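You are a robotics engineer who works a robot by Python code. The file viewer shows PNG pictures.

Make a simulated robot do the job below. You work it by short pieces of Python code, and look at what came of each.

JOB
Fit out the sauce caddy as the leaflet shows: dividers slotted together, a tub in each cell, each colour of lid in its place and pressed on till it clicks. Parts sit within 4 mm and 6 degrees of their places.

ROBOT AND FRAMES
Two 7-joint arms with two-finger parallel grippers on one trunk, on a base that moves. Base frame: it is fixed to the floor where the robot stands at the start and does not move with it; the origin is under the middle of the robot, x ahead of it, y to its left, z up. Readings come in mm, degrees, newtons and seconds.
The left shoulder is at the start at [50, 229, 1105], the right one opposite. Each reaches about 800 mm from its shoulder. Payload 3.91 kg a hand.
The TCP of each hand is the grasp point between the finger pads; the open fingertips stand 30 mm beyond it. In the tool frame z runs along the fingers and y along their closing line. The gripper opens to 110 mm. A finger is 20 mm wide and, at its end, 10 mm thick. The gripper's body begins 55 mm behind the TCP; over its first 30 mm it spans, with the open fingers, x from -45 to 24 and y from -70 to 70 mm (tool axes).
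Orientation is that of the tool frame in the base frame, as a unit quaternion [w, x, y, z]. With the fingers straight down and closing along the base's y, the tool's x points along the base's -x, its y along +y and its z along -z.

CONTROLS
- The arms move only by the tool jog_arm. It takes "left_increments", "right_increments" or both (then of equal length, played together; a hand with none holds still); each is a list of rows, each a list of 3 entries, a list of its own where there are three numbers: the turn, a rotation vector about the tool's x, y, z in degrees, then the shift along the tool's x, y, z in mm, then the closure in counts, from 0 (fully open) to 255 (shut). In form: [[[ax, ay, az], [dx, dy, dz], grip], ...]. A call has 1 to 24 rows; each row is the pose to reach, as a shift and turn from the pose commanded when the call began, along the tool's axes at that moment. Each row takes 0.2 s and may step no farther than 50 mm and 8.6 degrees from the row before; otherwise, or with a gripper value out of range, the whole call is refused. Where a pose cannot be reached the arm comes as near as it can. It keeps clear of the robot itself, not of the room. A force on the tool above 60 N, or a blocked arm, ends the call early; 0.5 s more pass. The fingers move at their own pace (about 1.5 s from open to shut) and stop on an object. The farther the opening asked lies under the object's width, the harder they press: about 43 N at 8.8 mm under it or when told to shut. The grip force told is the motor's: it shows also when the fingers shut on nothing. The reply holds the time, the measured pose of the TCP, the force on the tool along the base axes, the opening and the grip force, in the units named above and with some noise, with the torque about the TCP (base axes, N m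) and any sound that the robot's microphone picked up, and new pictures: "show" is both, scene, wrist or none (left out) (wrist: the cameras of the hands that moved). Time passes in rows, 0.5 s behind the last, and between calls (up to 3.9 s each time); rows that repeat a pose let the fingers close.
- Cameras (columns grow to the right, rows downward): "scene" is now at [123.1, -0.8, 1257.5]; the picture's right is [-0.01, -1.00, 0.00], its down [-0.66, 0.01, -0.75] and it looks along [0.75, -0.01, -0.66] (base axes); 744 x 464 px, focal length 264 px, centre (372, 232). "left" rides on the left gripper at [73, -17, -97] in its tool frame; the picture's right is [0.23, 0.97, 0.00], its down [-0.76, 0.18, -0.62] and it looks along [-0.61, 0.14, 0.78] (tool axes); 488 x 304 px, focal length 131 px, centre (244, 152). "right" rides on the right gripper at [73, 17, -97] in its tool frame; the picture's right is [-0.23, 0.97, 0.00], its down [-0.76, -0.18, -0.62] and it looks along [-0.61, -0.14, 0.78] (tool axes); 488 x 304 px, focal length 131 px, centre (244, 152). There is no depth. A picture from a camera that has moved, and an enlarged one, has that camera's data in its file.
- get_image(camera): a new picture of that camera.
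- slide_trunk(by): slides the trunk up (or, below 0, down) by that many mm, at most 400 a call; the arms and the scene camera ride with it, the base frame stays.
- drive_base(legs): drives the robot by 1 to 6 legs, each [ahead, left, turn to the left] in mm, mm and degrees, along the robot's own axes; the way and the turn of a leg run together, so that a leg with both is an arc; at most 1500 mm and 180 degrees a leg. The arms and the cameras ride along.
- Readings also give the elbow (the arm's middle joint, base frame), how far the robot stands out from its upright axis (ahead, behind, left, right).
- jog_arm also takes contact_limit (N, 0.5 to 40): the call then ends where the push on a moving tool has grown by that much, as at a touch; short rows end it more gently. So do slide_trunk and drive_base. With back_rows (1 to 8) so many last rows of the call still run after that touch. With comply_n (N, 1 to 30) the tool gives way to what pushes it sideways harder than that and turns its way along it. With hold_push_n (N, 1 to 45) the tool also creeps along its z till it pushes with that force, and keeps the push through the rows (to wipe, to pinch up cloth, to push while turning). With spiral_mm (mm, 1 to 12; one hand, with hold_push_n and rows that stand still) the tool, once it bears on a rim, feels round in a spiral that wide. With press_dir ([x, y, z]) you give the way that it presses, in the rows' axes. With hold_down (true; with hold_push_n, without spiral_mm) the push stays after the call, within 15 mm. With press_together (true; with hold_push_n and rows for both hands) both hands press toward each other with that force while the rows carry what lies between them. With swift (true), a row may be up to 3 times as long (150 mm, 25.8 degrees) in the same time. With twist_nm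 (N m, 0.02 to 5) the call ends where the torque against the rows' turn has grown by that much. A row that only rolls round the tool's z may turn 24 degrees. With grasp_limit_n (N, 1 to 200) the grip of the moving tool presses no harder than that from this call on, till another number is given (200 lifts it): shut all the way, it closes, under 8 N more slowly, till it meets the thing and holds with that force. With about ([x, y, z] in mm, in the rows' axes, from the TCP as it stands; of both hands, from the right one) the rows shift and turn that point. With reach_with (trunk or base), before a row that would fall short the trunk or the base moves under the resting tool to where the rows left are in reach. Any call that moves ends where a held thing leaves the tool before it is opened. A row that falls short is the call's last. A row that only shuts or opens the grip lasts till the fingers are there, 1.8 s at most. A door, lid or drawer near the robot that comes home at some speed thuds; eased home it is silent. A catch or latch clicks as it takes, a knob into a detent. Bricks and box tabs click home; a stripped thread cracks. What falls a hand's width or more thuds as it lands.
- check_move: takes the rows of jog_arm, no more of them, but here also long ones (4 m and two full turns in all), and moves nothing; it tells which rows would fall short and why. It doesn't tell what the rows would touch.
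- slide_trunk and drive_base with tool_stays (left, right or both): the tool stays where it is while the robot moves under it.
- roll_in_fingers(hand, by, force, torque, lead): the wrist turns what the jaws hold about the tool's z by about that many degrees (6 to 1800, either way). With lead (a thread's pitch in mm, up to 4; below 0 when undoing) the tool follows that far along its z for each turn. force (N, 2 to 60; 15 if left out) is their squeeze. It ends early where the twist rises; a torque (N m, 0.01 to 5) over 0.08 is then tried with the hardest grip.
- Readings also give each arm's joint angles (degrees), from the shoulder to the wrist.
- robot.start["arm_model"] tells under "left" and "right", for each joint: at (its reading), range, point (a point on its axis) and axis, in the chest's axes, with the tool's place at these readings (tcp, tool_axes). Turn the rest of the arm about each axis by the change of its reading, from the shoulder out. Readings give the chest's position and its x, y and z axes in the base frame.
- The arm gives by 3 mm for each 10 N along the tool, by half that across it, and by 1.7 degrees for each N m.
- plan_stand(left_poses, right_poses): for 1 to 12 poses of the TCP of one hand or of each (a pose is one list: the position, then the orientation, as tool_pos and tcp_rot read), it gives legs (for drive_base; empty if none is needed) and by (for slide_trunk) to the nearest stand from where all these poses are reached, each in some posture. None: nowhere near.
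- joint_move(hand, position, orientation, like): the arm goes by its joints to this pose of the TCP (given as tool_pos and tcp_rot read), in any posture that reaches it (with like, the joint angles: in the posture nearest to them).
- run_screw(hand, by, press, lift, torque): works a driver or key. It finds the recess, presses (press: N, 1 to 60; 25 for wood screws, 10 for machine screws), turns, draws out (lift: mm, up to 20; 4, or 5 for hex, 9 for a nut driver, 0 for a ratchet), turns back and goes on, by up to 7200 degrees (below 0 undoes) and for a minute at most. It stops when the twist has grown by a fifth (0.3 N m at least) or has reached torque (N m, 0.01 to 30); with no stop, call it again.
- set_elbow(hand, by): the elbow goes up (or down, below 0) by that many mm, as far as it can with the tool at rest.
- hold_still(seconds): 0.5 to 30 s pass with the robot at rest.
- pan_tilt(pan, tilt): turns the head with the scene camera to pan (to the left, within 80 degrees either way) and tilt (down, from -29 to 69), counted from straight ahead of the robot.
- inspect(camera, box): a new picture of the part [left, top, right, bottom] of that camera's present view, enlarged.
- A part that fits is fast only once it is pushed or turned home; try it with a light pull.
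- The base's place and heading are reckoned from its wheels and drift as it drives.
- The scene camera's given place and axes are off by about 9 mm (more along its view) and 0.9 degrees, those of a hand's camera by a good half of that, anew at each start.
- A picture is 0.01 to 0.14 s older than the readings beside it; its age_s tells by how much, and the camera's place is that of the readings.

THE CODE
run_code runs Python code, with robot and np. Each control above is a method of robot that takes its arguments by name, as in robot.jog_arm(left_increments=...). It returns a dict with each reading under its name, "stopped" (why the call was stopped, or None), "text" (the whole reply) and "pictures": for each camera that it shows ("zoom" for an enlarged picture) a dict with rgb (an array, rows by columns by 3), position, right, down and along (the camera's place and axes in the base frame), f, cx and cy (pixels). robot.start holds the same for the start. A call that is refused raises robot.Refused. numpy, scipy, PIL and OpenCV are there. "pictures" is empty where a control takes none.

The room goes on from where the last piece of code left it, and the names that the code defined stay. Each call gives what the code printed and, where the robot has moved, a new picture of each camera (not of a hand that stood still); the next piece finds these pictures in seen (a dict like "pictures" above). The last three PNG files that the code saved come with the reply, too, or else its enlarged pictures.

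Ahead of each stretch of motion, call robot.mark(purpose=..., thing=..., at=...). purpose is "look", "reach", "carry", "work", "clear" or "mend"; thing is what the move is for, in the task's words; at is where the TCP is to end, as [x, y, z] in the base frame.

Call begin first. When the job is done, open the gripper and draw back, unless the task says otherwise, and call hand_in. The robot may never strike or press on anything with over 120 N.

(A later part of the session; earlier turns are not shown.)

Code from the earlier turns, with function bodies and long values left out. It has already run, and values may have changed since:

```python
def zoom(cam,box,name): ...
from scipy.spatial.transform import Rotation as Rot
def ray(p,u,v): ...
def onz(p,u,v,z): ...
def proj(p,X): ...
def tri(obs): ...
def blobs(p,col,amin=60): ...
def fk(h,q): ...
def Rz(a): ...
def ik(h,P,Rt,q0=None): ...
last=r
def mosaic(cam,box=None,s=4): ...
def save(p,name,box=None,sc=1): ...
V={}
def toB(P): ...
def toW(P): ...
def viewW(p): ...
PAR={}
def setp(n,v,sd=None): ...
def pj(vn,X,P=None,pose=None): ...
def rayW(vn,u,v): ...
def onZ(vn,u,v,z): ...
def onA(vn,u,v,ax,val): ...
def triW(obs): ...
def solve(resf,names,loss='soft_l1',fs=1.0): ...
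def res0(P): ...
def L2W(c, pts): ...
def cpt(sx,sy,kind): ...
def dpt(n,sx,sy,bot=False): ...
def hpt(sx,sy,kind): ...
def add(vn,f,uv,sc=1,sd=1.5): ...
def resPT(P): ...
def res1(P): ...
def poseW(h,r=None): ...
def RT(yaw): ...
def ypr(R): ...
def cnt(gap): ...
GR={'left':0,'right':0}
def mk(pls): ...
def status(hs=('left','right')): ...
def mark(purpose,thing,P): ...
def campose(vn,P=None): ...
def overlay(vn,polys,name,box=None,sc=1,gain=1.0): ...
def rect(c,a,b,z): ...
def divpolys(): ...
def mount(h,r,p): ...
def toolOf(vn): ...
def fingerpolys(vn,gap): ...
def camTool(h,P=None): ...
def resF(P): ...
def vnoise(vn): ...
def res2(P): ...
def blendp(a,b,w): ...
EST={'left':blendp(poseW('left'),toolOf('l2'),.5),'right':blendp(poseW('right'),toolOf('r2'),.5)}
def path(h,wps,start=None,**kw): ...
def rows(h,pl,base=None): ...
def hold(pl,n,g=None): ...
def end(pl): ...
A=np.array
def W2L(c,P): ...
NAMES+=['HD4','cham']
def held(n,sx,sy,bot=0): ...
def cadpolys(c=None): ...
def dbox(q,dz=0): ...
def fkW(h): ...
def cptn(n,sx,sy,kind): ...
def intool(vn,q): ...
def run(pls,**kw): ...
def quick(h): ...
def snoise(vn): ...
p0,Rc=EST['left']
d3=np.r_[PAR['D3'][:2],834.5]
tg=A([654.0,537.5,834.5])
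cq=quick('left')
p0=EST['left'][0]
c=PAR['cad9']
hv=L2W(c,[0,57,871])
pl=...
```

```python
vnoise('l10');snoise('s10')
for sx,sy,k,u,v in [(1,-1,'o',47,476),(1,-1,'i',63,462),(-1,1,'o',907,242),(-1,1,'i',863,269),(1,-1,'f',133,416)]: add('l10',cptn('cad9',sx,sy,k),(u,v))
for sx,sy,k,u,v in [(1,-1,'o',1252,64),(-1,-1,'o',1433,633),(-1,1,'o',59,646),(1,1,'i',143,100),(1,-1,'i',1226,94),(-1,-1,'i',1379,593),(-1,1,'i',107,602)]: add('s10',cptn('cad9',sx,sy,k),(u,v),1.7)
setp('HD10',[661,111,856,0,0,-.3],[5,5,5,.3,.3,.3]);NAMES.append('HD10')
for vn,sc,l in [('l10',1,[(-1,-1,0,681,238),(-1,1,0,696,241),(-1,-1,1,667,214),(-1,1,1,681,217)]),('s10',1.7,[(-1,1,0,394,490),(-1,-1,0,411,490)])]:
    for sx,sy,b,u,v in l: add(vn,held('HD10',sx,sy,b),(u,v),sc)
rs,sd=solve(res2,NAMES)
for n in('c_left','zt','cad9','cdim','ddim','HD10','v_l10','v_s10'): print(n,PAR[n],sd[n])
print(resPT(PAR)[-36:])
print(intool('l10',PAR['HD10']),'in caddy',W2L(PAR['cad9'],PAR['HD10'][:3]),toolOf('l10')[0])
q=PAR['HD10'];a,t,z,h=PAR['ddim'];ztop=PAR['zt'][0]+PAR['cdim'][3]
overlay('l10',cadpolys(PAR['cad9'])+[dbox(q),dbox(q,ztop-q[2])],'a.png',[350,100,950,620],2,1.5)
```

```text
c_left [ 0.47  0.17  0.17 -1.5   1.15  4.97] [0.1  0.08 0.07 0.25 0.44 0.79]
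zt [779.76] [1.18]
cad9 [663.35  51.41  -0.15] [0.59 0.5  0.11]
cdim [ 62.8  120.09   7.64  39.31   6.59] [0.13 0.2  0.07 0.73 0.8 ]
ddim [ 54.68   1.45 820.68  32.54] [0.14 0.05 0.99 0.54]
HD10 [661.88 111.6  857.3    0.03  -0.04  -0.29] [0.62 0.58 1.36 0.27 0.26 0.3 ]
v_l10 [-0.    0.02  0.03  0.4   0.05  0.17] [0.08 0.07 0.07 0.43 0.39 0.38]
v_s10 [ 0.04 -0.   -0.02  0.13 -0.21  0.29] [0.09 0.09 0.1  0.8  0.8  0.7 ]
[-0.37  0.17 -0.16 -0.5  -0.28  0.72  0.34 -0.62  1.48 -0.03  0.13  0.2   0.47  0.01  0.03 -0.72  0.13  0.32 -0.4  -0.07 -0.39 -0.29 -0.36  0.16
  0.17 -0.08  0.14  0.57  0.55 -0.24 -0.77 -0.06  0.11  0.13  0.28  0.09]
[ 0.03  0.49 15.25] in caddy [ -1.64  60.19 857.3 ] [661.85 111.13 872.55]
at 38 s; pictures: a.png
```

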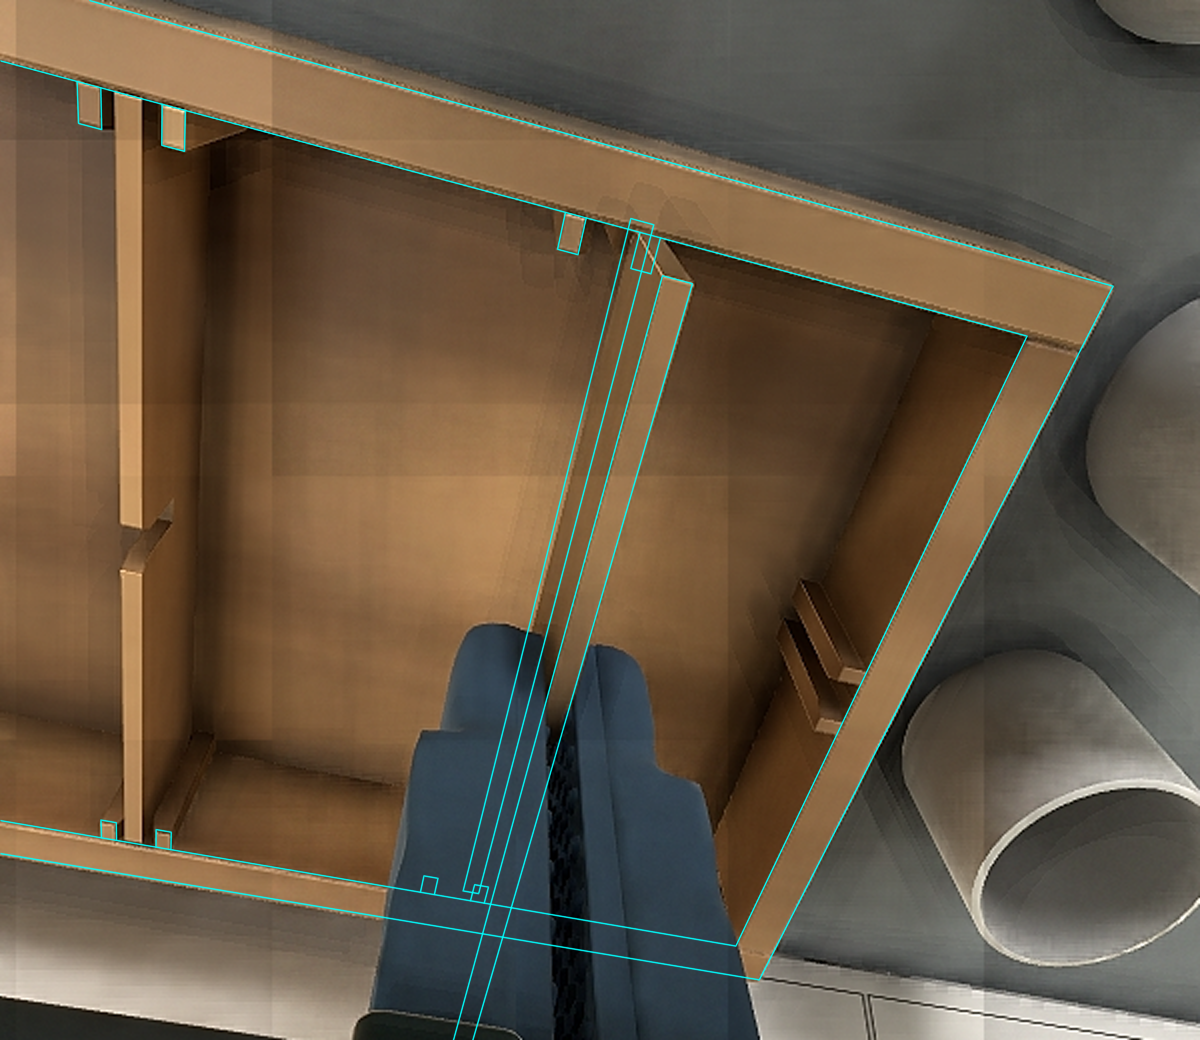

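```python
p0,Rc=EST['left'];print(p0)
tg=p0+[0.9,-2.4,-4]
mark('carry','third cross divider',p0+[1,-3,-39])
pl=path('left',[(tg,RT(-.15),3)],ease=0.5)
run({'left':pl})
V['l11']=viewW(mosaic('left',[190,50,312,126],4))
V['s11']=viewW(mosaic('scene',[334,274,458,351],6))
save(V['l11'],'a.png',sc=2.5);save(V['s11'],'c.png',sc=1.7);print(toolOf('l11')[0])
```

```text
[662.96 109.58 870.96]
left W [663.58 108.27 866.6 ] yaw/tilt [-0.33  0.12 -0.1 ] gap 2.0 gf 43.2 F [ 0.05  0.31 -0.5 ] T [0.01 0.   0.01]
   {'stopped': None, 't': 39.0, "left joints allow a turn about the tool's z of": [70.0, -270.0], 'chest position': [269.9, 80.0, 1107.3]}
   target [663.86 107.18 866.96] meas-tg [-0.28  1.1  -0.36] fk-tg [ 0.34  0.68 -1.2 ] fk ypr [-0.48  0.13 -0.05]
[663.89 107.86 867.11]
at 39 s; pictures: scene, left, a.png, c.png
```

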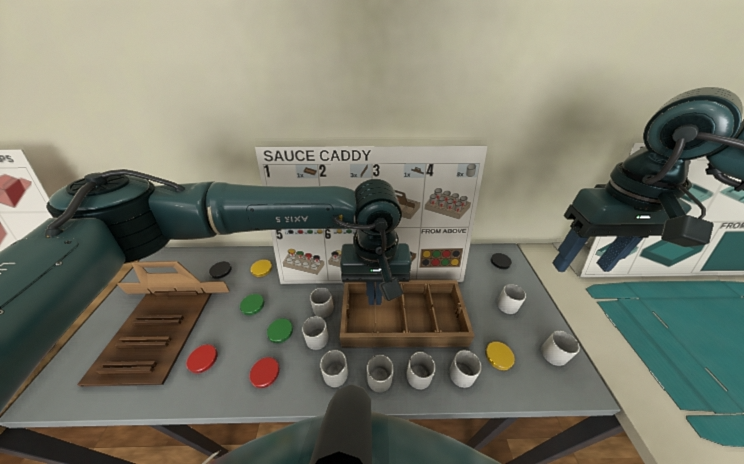

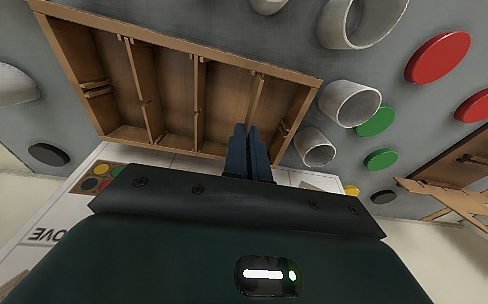

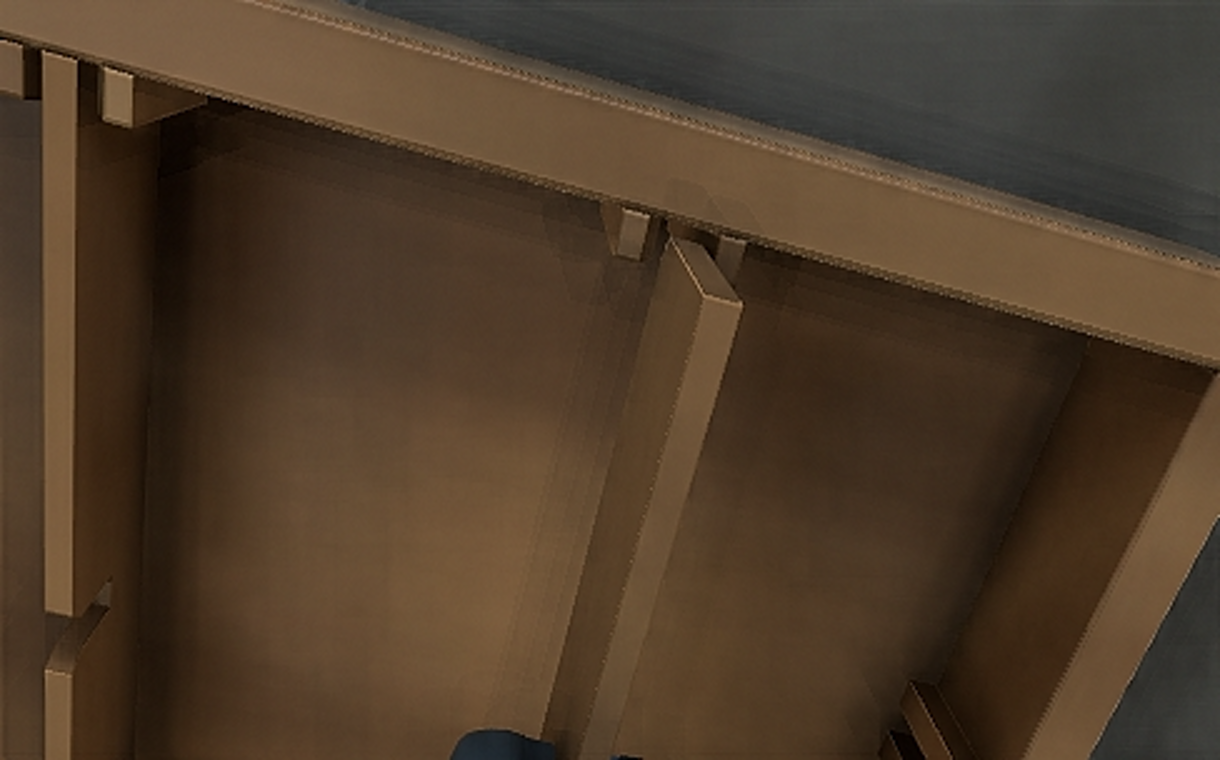

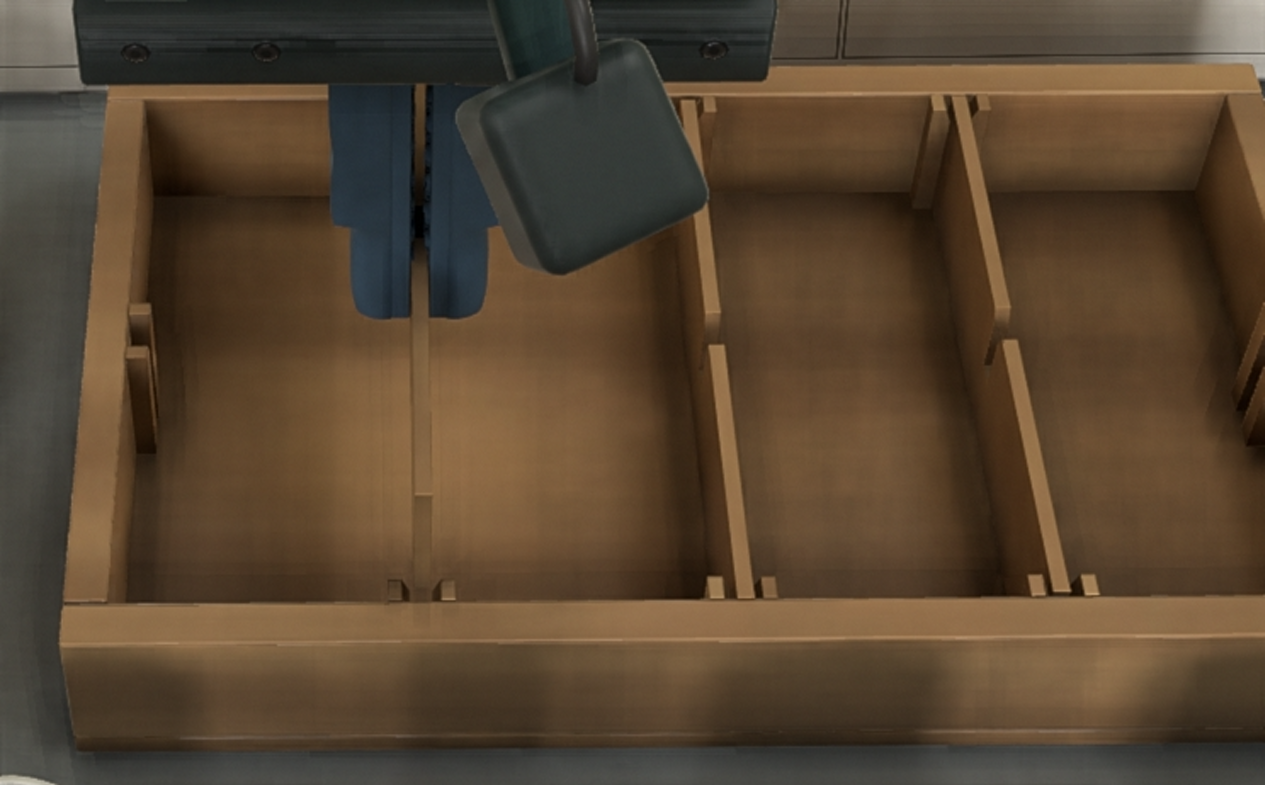

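```python
p0,Rc=EST['left']
tg=p0+[-0.2,0.2,-35.5]
pl=path('left',[(tg,RT(-.15),5)],ease=0.5)
run({'left':pl},contact_limit=6)
V['l12']=viewW(mosaic('left',[90,20,390,180],4))
V['s12']=viewW(mosaic('scene',[334,274,480,351],6))
save(V['l12'],'a.png');save(V['s12'],'c.png',sc=1.7);print(toolOf('l12')[0])
```

```text
left W [663.73 109.72 832.3 ] yaw/tilt [-0.44 -0.33 -0.14] gap 2.0 gf 42.6 F [0.16 0.23 0.6 ] T [-0.03  0.04  0.03]
   {'stopped': "stopped in row 8 (left hand): the force on the tool changed by as much as was asked; the commanded pose now lies on the row's line, as far along as the tool got", 't': 41.5, "left joints allow a turn about the tool's z of": [70.0, -280.0], 'chest position': [269.9, 80.1, 1107.2], 'stopped in row 8 (left hand)': "the force on the tool changed by as much as was asked; the commanded pose now lies on the row's line, as far along as the tool got"}
   target [663.56 107.76 831.34] meas-tg [0.17 1.96 0.96] fk-tg [0.6  1.15 0.11] fk ypr [-0.34 -0.3  -0.07]
[663.23 108.14 832.87]
at 41 s; pictures: scene, left, a.png, c.png
```

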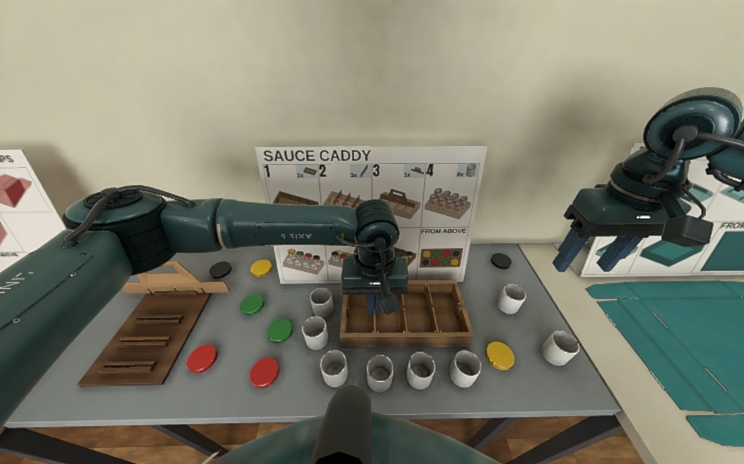

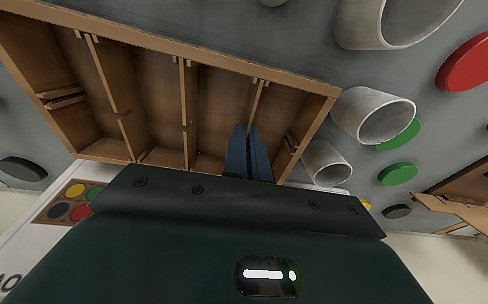

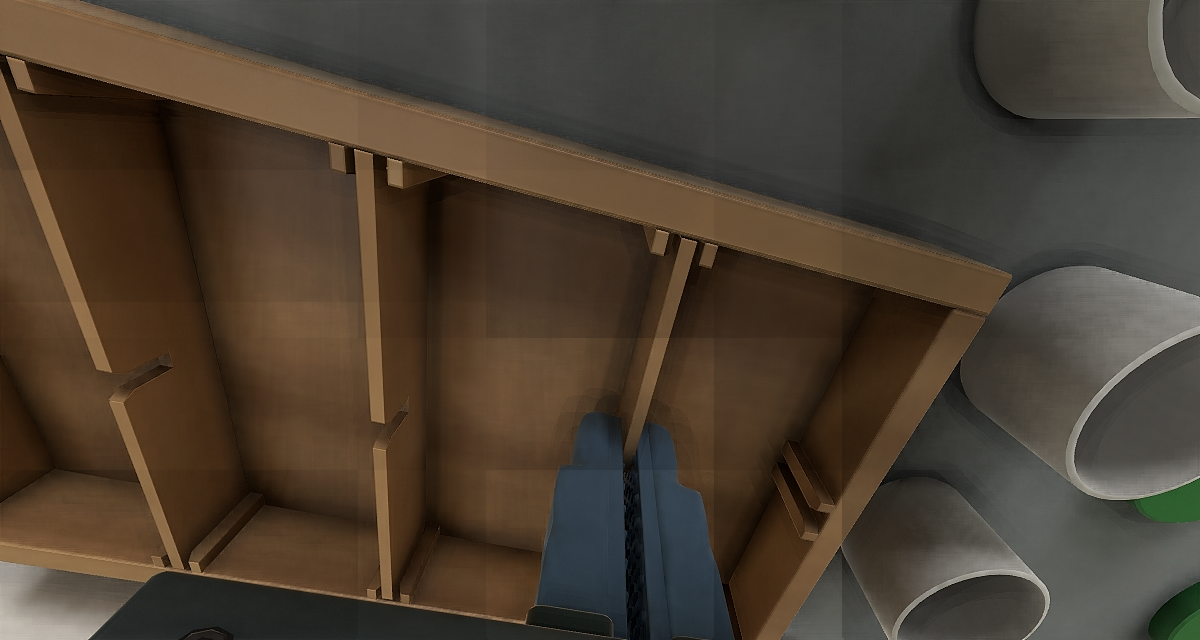

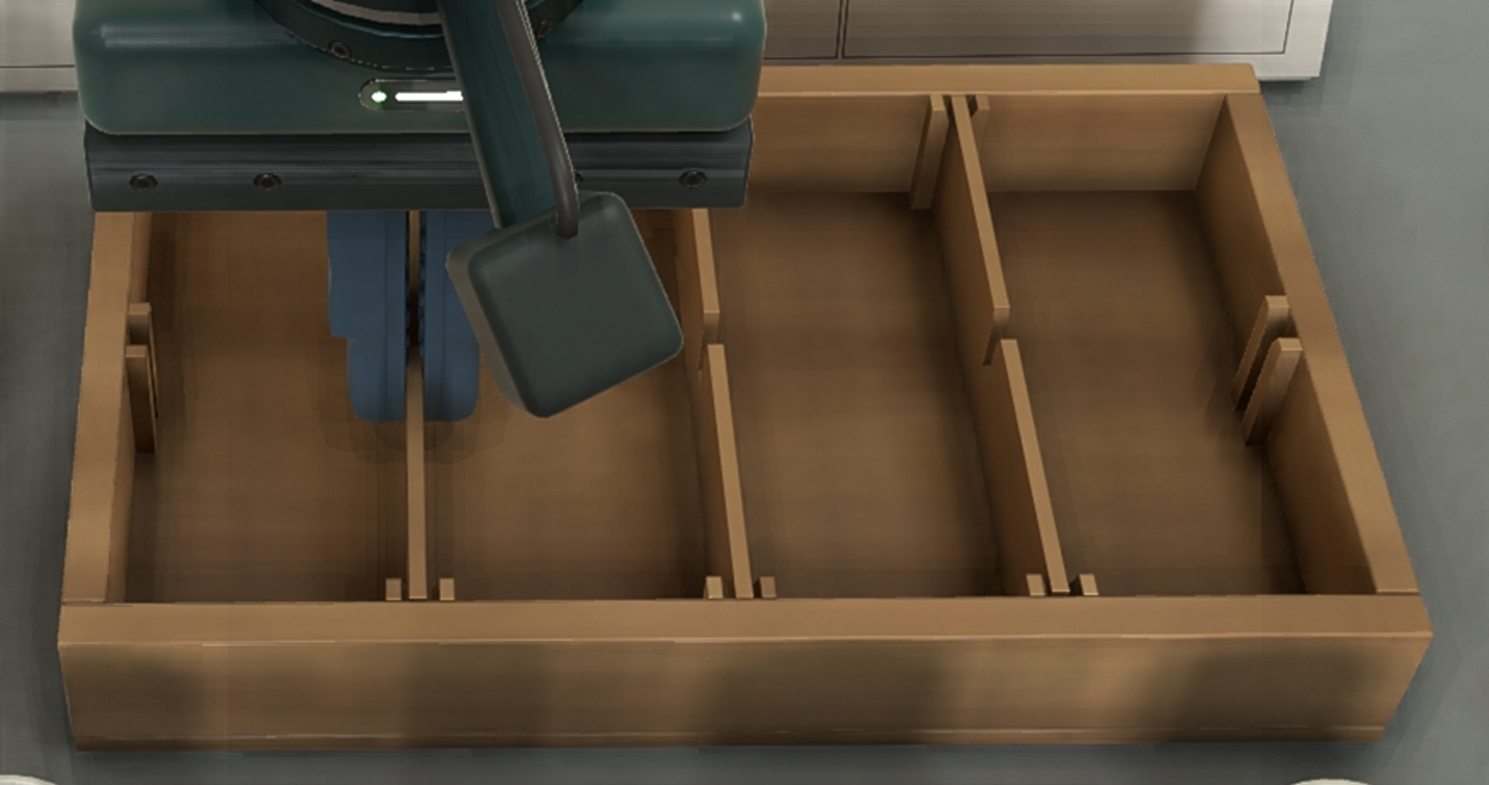

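```python
for uv in [(640,93),(720,138),(598,260),(810,257),(1018,255)]: print(onA('s1d',uv[0]/1.3,uv[1]/1.3,0,PAR['H'][0]-1.5))
print('leaf',triW([('l1',876,427),('r1',848,360),('s1',880,208)]),triW([('r1',339,470),('s1',1616,201)]),triW([('r1',916,466),('l1',820,532),('s1',876,14)]))
EST['left']=(A([663.6,108.6,832.5]),RT(-.3))
p0,Rc=EST['left']
pl=[(p0,Rc,cnt(24))];GR['left']=cnt(24)
hh=np.r_[PAR['H'][:2],870];print(hh,PAR['H'],PAR['hdim'])
pl+=path('left',[(p0+[0,0,62],Rc,28),(hh+[-8,-95,85],RT(90.1),46),(hh+[0,0,80],RT(90.1),30),(hh+[0,0,54],RT(90.1),16)],blend=[25,30,15],start=end(pl),ease=1.2)
print(len(pl),robot.check_move(**mk({'left':pl}))['text'])
for p,R,g in pl: print(p,ypr(R)[0])
```

```text
[722.83 548.01 870.67]
[722.83 536.86 853.22]
[722.83 595.9  803.07]
[722.83 537.85 803.57]
[722.83 481.02 803.65]
leaf (array([748.61, 321.47, 785.56]), array([0.32, 0.22, 0.41])) (array([746.49, -96.67, 788.14]), array([0.07, 0.07])) (array([781.71, 305.6 , 903.22]), array([0.52, 0.5 , 0.8 ]))
[724.33 537.96 870.  ] [724.33 537.96   0.17] [111.82  43.91 884.44]
21 every row is in reach
[663.6 108.6 832.5] -0.3
[663.6  108.6  843.96] -0.3
[663.6  108.63 870.56] -0.29290910791916963
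[665.81 122.59 895.56] 3.4828866414428257
[670.08 149.67 901.93] 10.802616102769223
[674.34 176.74 906.83] 18.12234558964733
[678.61 203.81 911.73] 25.44207507652543
[682.88 230.89 916.63] 32.76180456340354
[687.15 257.96 921.53] 40.08153405028165
[691.42 285.03 926.42] 47.40126353715975
[695.69 312.11 931.32] 54.72099302403785
[699.96 339.18 936.22] 62.040722510916
[704.23 366.25 941.12] 69.36045199779409
[708.5  393.33 946.02] 76.68018148467223
[712.8  420.82 950.89] 83.99173157329999
[716.74 451.24 953.66] 89.05774095283199
[719.53 481.01 953.  ] 90.09999999999998
[721.95 509.76 951.48] 90.09999999999998
[724.08 535.09 946.04] 90.09999999999998
[724.33 537.96 930.29] 90.09999999999998
[724.33 537.96 924.  ] 90.09999999999998
at 41 s; pictures: scene
```

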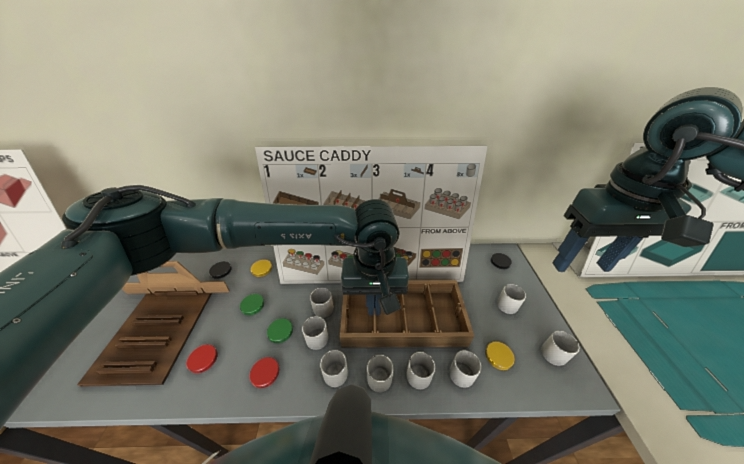

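```python
mark('reach','handle divider (after letting go of the third cross divider)',pl[-1][0])
run({'left':pl})
V['l13']=viewW(mosaic('left',[190,0,312,180],4))
V['s13']=viewW(mosaic('scene',[334,274,480,351],6))
def hpolys(c,dz=0):
    a,t,z,h=PAR['ddim'];L,T,zh=PAR['hdim']
    return [rect(c,t,T,zh+dz),rect(c,t,L,z+dz)]
overlay('l13',hpolys(PAR['H']),'a.png',None,2,1.3);save(V['s13'],'c.png',sc=1.7)
print(toolOf('l13')[0],ypr(toolOf('l13')[1]))
```

```text
left W [722.96 539.13 924.4 ] yaw/tilt [90.18 -0.25  0.06] gap 24.3 gf 0.1 F [-0.36  0.34  0.  ] T [ 0.02 -0.03  0.03]
   {'stopped': None, 't': 46.5, "left joints allow a turn about the tool's z of": [100.0, -240.0], 'chest position': [268.9, 80.2, 1108.3]}
   target [724.33 537.96 924.  ] meas-tg [-1.36  1.17  0.4 ] fk-tg [-1.73  0.4   1.39] fk ypr [89.99 -0.15  0.1 ]
[722.25 539.23 925.84] [90.23 -0.21  0.14]
at 47 s; pictures: scene, left, a.png, c.png
```

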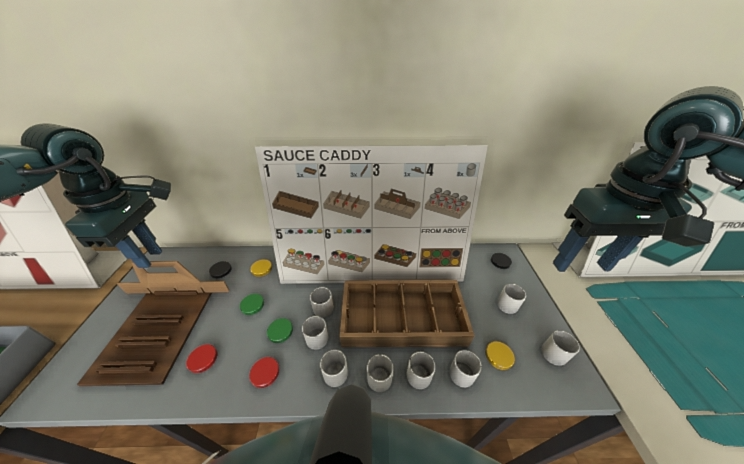

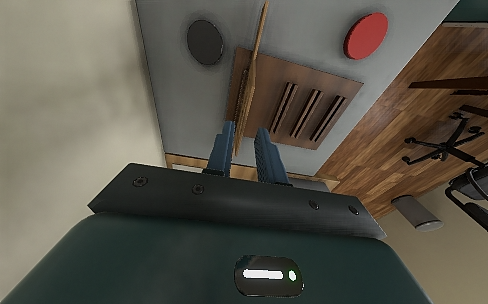

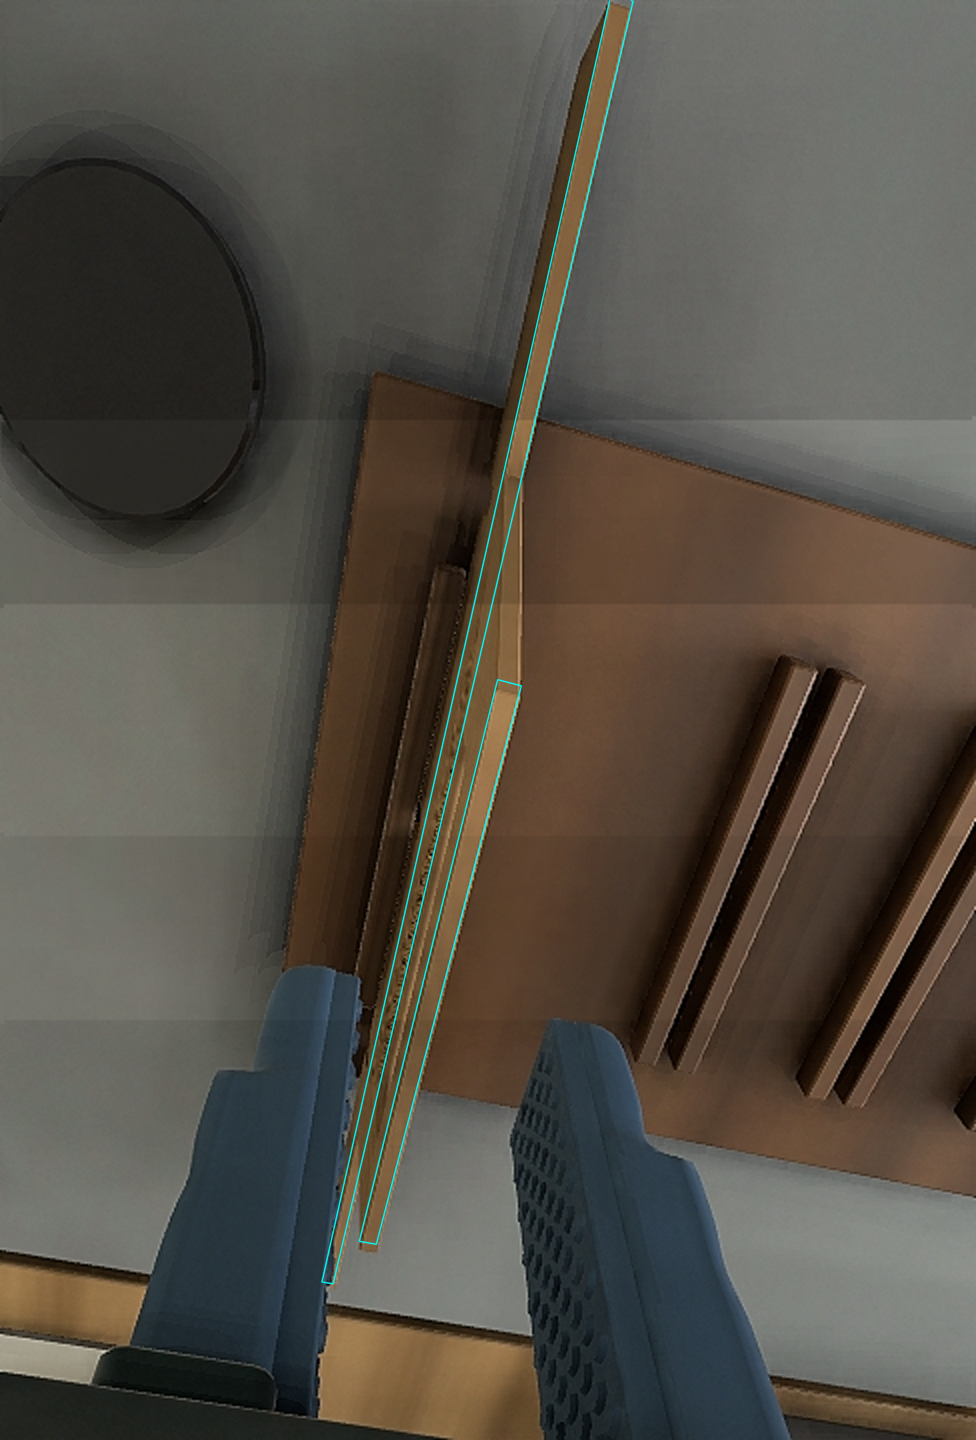

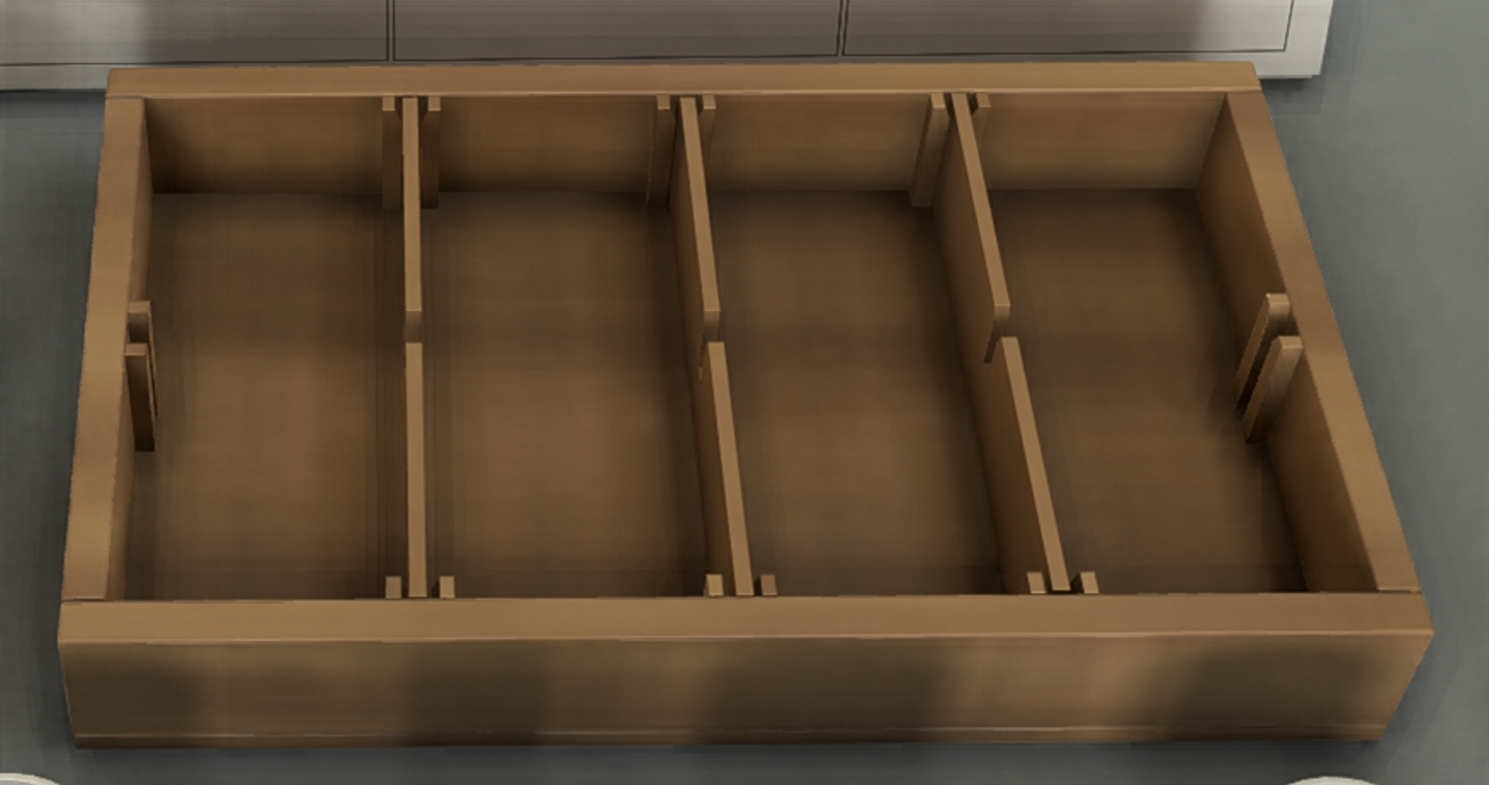

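```python
EST['left']=(A([723.0,538.3,925.0]),RT(90.15))
tg=A([724.3,538.0,871])
mark('reach','handle divider',tg)
pl=hold(path('left',[(tg+[0,0,30],RT(90.15),20),(tg,RT(90.15),14)],blend=5,ease=1),1,255)
run({'left':pl})
cq=quick('left');print(cq[0])
EST['left']=blendp(EST['left'],cq,.3)
p0=EST['left'][0]
c=PAR['cad9'];hv=L2W(c,[0,0,908])
pl=path('left',[(p0+[0,0,28],EST['left'][1],16),(p0+[-5,-5,68],EST['left'][1],30),(hv+[0,8,34],RT(90+c[2]),42),(hv+[0,0,14],RT(90+c[2]),18),(hv,RT(90+c[2]),10)],blend=[5,30,22,5],ease=2)
print(len(pl))
if 1<last['left_finger_gap']<4:
    mark('carry','handle divider',hv)
    run({'left':hold(pl,1)})
    V['l14']=viewW(mosaic('left',[120,0,360,180],4))
    V['s14']=viewW(mosaic('scene',[334,250,480,351],6))
    V['r14']=viewW(mosaic('right',[300,20,488,130],5))
    save(V['l14'],'a.png');save(V['s14'],'c.png',sc=1.7);save(V['r14'],'b.png')
```

```text
left W [724.4  536.75 871.8 ] yaw/tilt [90.18 -0.16 -0.01] gap 1.9 gf 43.3 F [ 0.92 -0.04 -0.6 ] T [ 0.01 -0.04  0.  ]
   {'stopped': None, 't': 48.8, "left joints allow a turn about the tool's z of": [100.0, -240.0], 'chest position': [268.9, 80.2, 1108.3]}
   target [724.3 538.  871. ] meas-tg [ 0.1  -1.25  0.8 ] fk-tg [-0.48 -1.11  1.78] fk ypr [90.15 -0.08  0.15]
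[723.4  537.51 872.74]
19
left W [666.4   50.79 906.5 ] yaw/tilt [90.18 -0.25  0.06] gap 1.9 gf 42.5 F [-0.54 -0.4  -0.4 ] T [-0.    0.01  0.03]
   {'stopped': None, 't': 52.9, "left joints allow a turn about the tool's z of": [160.0, -180.0], 'chest position': [270.0, 81.1, 1108.2]}
   target [663.35  51.41 908.  ] meas-tg [ 3.05 -0.62 -1.5 ] fk-tg [ 3.15  0.1  -2.33] fk ypr [90.09 -0.17  0.12]
at 53 s; pictures: scene, left, a.png, c.png, b.png
```

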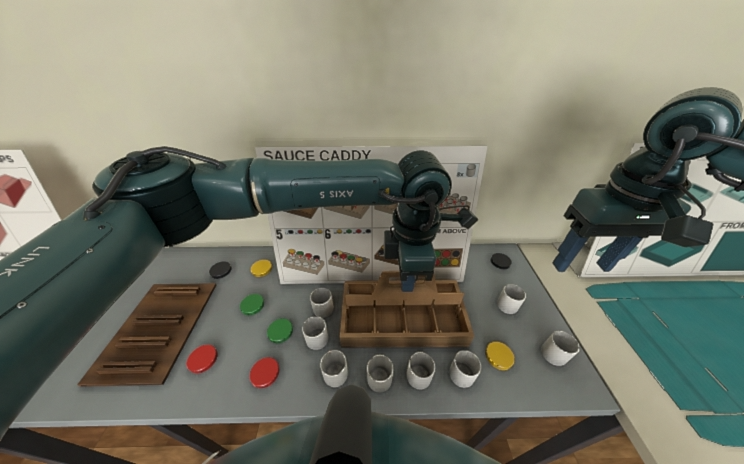

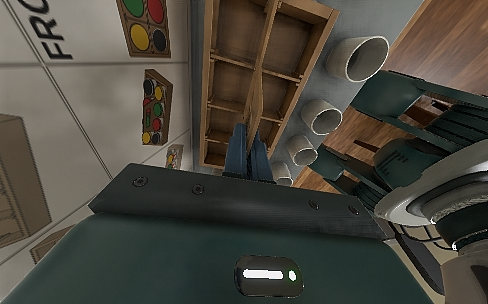

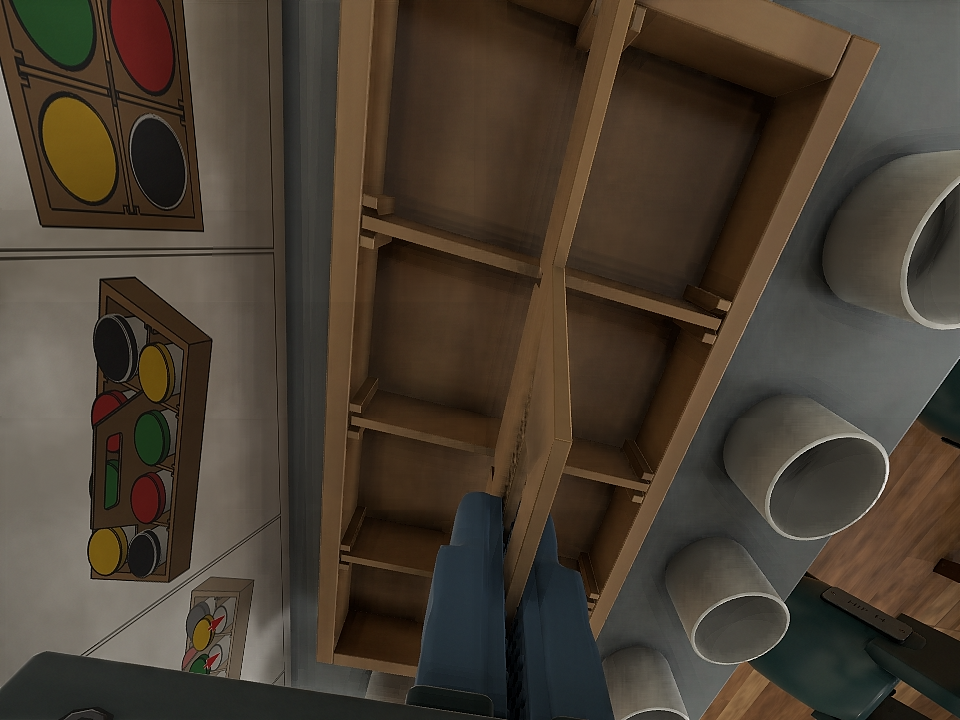

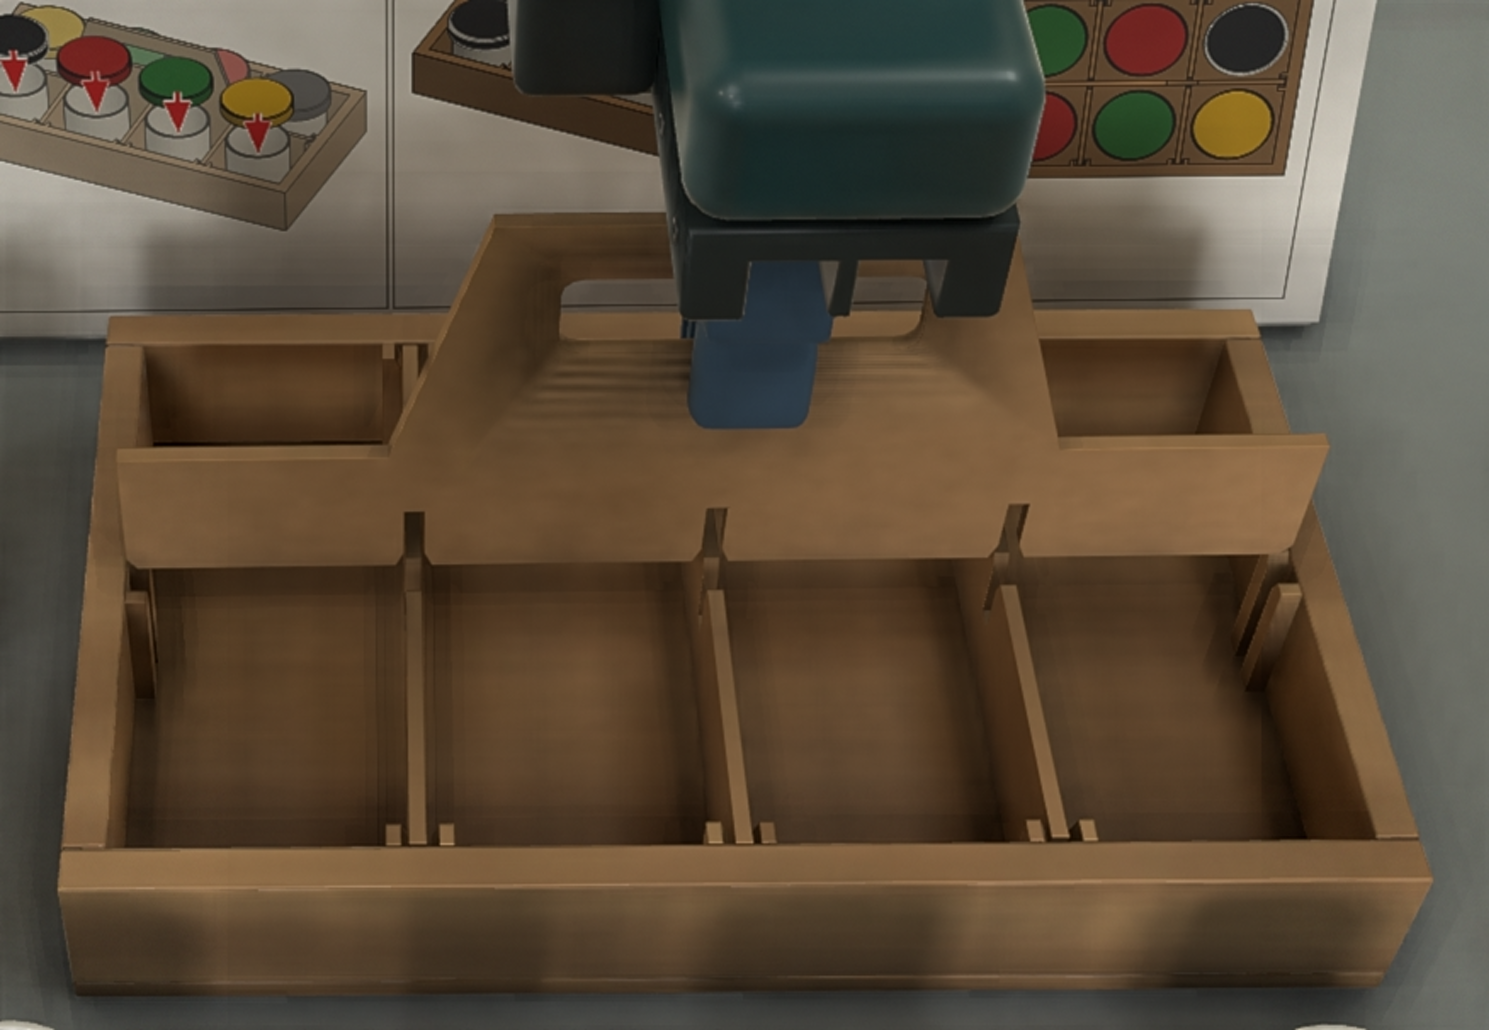

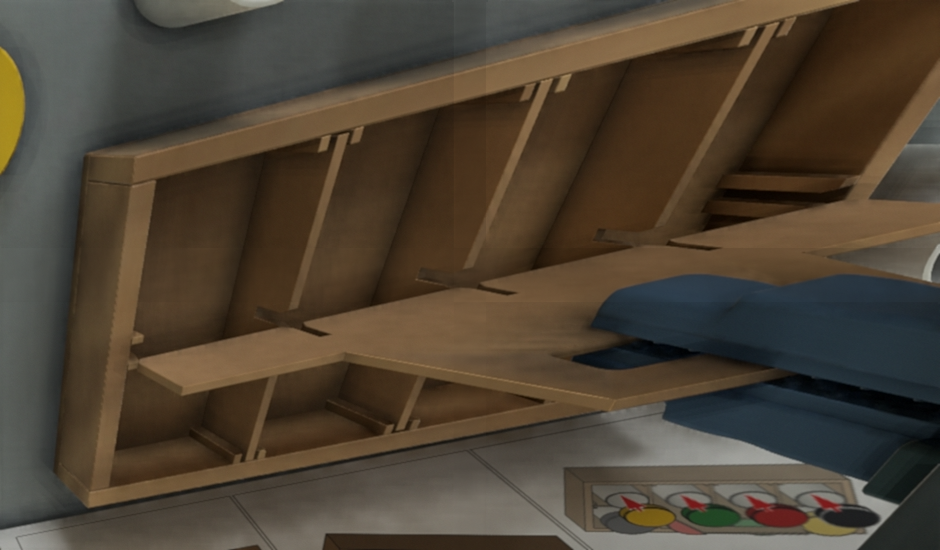

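```python
vnoise('l14');snoise('s14');vnoise('r14')
for sx,sy,k,u,v in [(-1,-1,'o',880,45),(-1,-1,'i',833,78),(1,1,'o',317,661),(1,1,'i',333,653)]: add('l14',cptn('cad9',sx,sy,k),(u,v))
for sx,sy,k,u,v in [(-1,-1,'o',135,156),(-1,-1,'i',156,179),(1,-1,'o',89,507),(1,-1,'i',111,487)]: add('r14',cptn('cad9',sx,sy,k),(u,v),sd=2)
for sx,sy,k,u,v in [(1,1,'o',110,318),(1,-1,'o',1252,310),(-1,-1,'o',1432,879),(-1,1,'o',58,891),(1,1,'i',142,346),(1,-1,'i',1227,338),(-1,-1,'i',1378,838),(-1,1,'i',106,847)]: add('s14',cptn('cad9',sx,sy,k),(u,v),1.7)
setp('HH',[666,51,856,0,0,0],[5,5,5,.6,.6,.6]);setp('slotd',17,2);NAMES+=['HH','slotd']
def hheld(n,sx,y,kind):
    def f(P):
        a,t,z,h=P['ddim'];L,T,zh=P['hdim'];q=P[n]
        loc={'t':[sx*t,y*T,zh-z],'w':[sx*t,y*L,0],'s':[sx*t,y*57,-P['slotd'][0]]}[kind]
        return q[:3]+Rot.from_rotvec(np.radians(q[3:])).apply(loc)
    return f
for vn,sc,l in [('s14',1.7,[(-1,1,'w',118,462),(-1,-1,'w',1329,445),(-1,1,'t',495,228),(-1,1,'s',414,512),(-1,0,'s',717,507),(-1,-1,'s',1019,504)]),('l14',1,[(1,-1,'t',556,439),(-1,-1,'t',571,442)]),('r14',1,[(-1,-1,'w',183,386),(1,-1,'w',182,394),(-1,-1,'t',612,400),(1,-1,'t',610,411)])]:
    for sx,y,k,u,v in l: add(vn,hheld('HH',sx,y,k),(u,v),sc)
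rs,sd=solve(res2,NAMES)
for n in('c_left','zt','cad9','cdim','hdim','HH','slotd','v_l14','v_s14'): print(n,PAR[n],sd[n])
print(resPT(PAR)[-56:])
print(intool('l14',PAR['HH']),'in caddy',W2L(PAR['cad9'],PAR['HH'][:3]),toolOf('l14')[0],EST['left'][0],ypr(EST['left'][1]))
q=PAR['HH'];a,t,z,h=PAR['ddim'];L,T,zh=PAR['hdim']
def hbox(q,L,dz): return q[:3]+Rot.from_rotvec(np.radians(q[3:])).apply([[t,L,dz],[t,-L,dz],[-t,-L,dz],[-t,L,dz],[t,L,dz]])
overlay('l14',cadpolys(PAR['cad9'])[:2]+[hbox(q,L,0),hbox(q,T,zh-z),hbox(q,L,-h)],'a.png',[300,0,900,700],2,1.5)
```

```text
c_left [ 0.43  0.16  0.18 -1.51  1.07  4.68] [0.09 0.07 0.07 0.24 0.43 0.68]
zt [779.95] [1.09]
cad9 [663.01  51.34  -0.22] [0.39 0.38 0.09]
cdim [ 62.82 120.08   7.63  39.26   6.61] [0.12 0.17 0.07 0.73 0.8 ]
hdim [111.62  43.94 884.71] [0.25 0.2  0.89]
HH [665.77  51.64 855.22  -0.05   0.17   0.14] [0.55 0.42 0.95 0.24 0.31 0.24]
slotd [16.76] [0.66]
v_l14 [-0.02  0.   -0.02 -0.22  0.15 -0.13] [0.07 0.07 0.07 0.42 0.41 0.39]
v_s14 [ 0.02  0.    0.02  0.19 -0.2   0.1 ] [0.09 0.09 0.08 0.8  0.79 0.65]
[ 0.2  -0.11 -0.23  0.02 -0.14  0.81  0.48  0.36  0.34  0.55  0.2   0.04 -0.31 -0.2  -0.95  0.06 -0.41 -0.27 -0.06 -0.07  0.61 -0.22  0.35 -0.5
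  0.47  0.1  -0.96  0.42 -0.22 -0.09 -0.07  0.41 -0.42 -0.21  0.05  0.42 -0.03 -0.15  0.05 -0.11  0.14  0.31  0.31 -0.05 -0.96 -0.42  0.5   0.25
  0.22  0.27 -0.25  0.58  2.11 -0.5  -1.15 -0.25]
[-1.84 -0.31 50.98] in caddy [  2.76   0.31 855.22] [665.61  49.69 906.19] [664.42  51.19 907.48] [89.96 -0.09  0.02]
at 53 s; pictures: a.png
```

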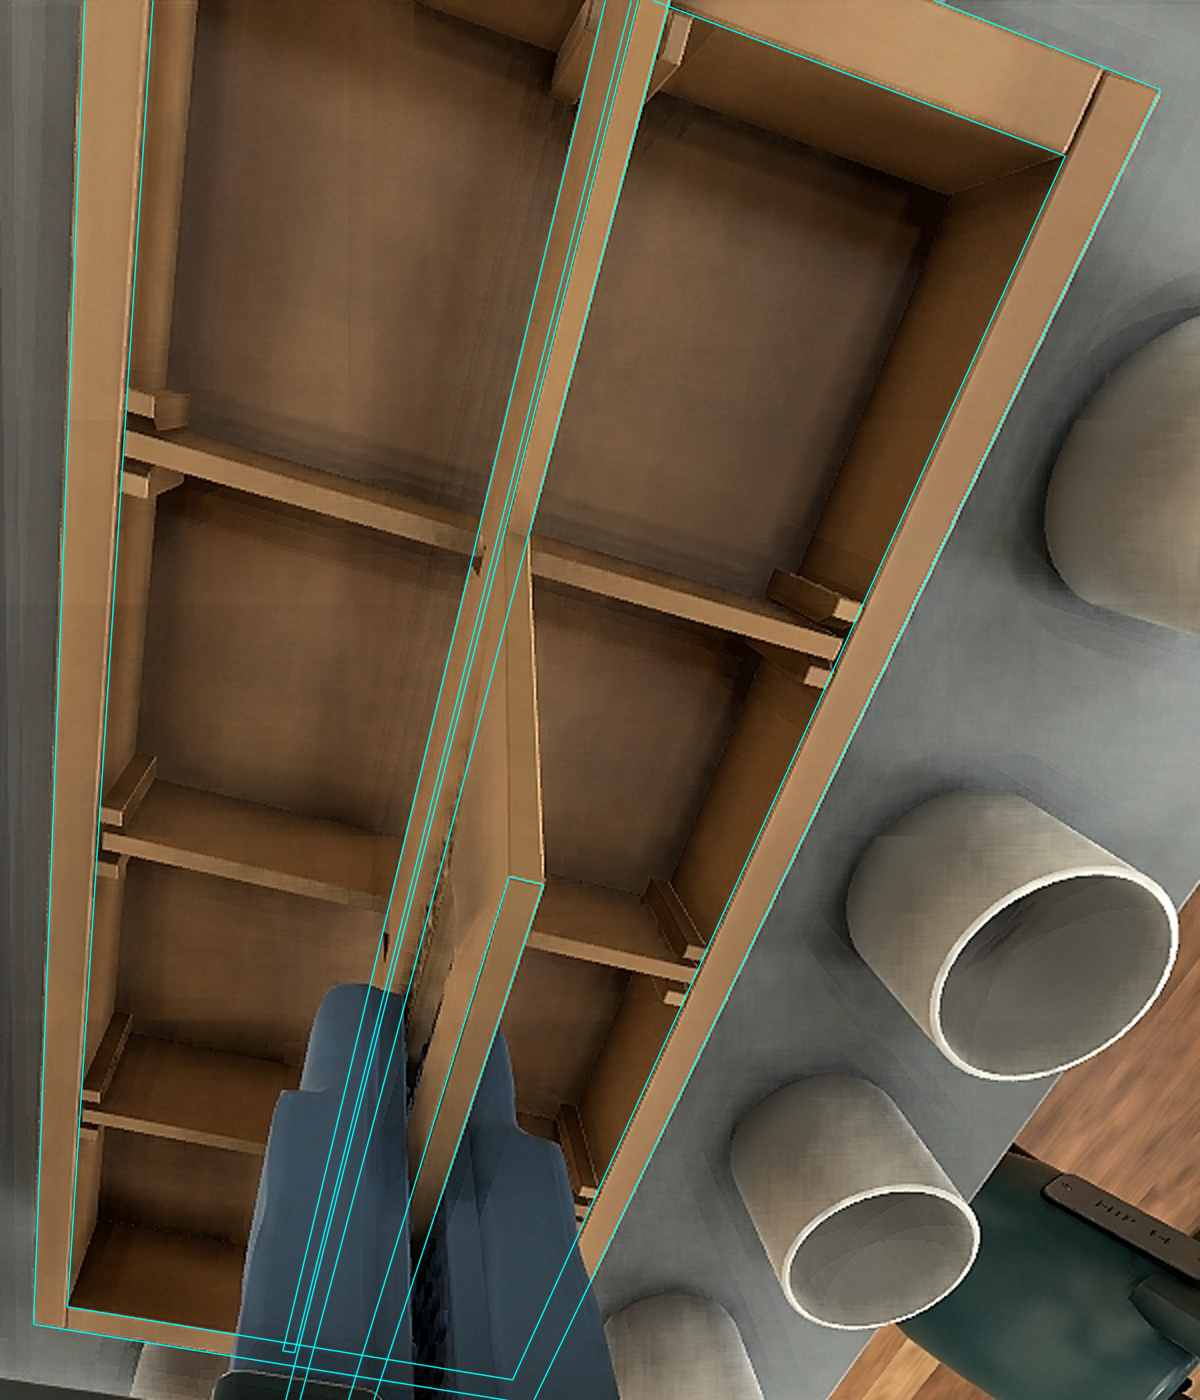

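```python
p0,Rc=EST['left']
tg=p0+[-2.5,-0.3,-1.8]
mark('carry','handle divider',p0+[-2.5,-.3,-37])
pl=path('left',[(tg,Rz(-.3)@Rc,2)],ease=0.5)
run({'left':pl})
V['l15']=viewW(mosaic('left',[180,0,360,180],4))
V['s15']=viewW(mosaic('scene',[334,274,480,351],6))
V['r15']=viewW(mosaic('right',[300,50,398,111],5))
save(V['l15'],'a.png',sc=1.5);save(V['s15'],'c.png',sc=1.7);save(V['r15'],'b.png',sc=2.5);print(toolOf('l15')[0])
```

```text
left W [662.36  51.3  904.4 ] yaw/tilt [89.54 -0.17  0.15] gap 1.9 gf 43.0 F [-0.27 -0.76 -0.6 ] T [-0.01  0.01  0.03]
   {'stopped': None, 't': 53.7, "left joints allow a turn about the tool's z of": [160.0, -180.0], 'chest position': [270.0, 81.1, 1108.2]}
   target [661.92  50.89 905.68] meas-tg [ 0.43  0.4  -1.28] fk-tg [ 1.23  0.59 -1.19] fk ypr [89.58 -0.09  0.14]
[660.98  49.88 905.23]
at 54 s; pictures: scene, left, a.png, c.png, b.png
```

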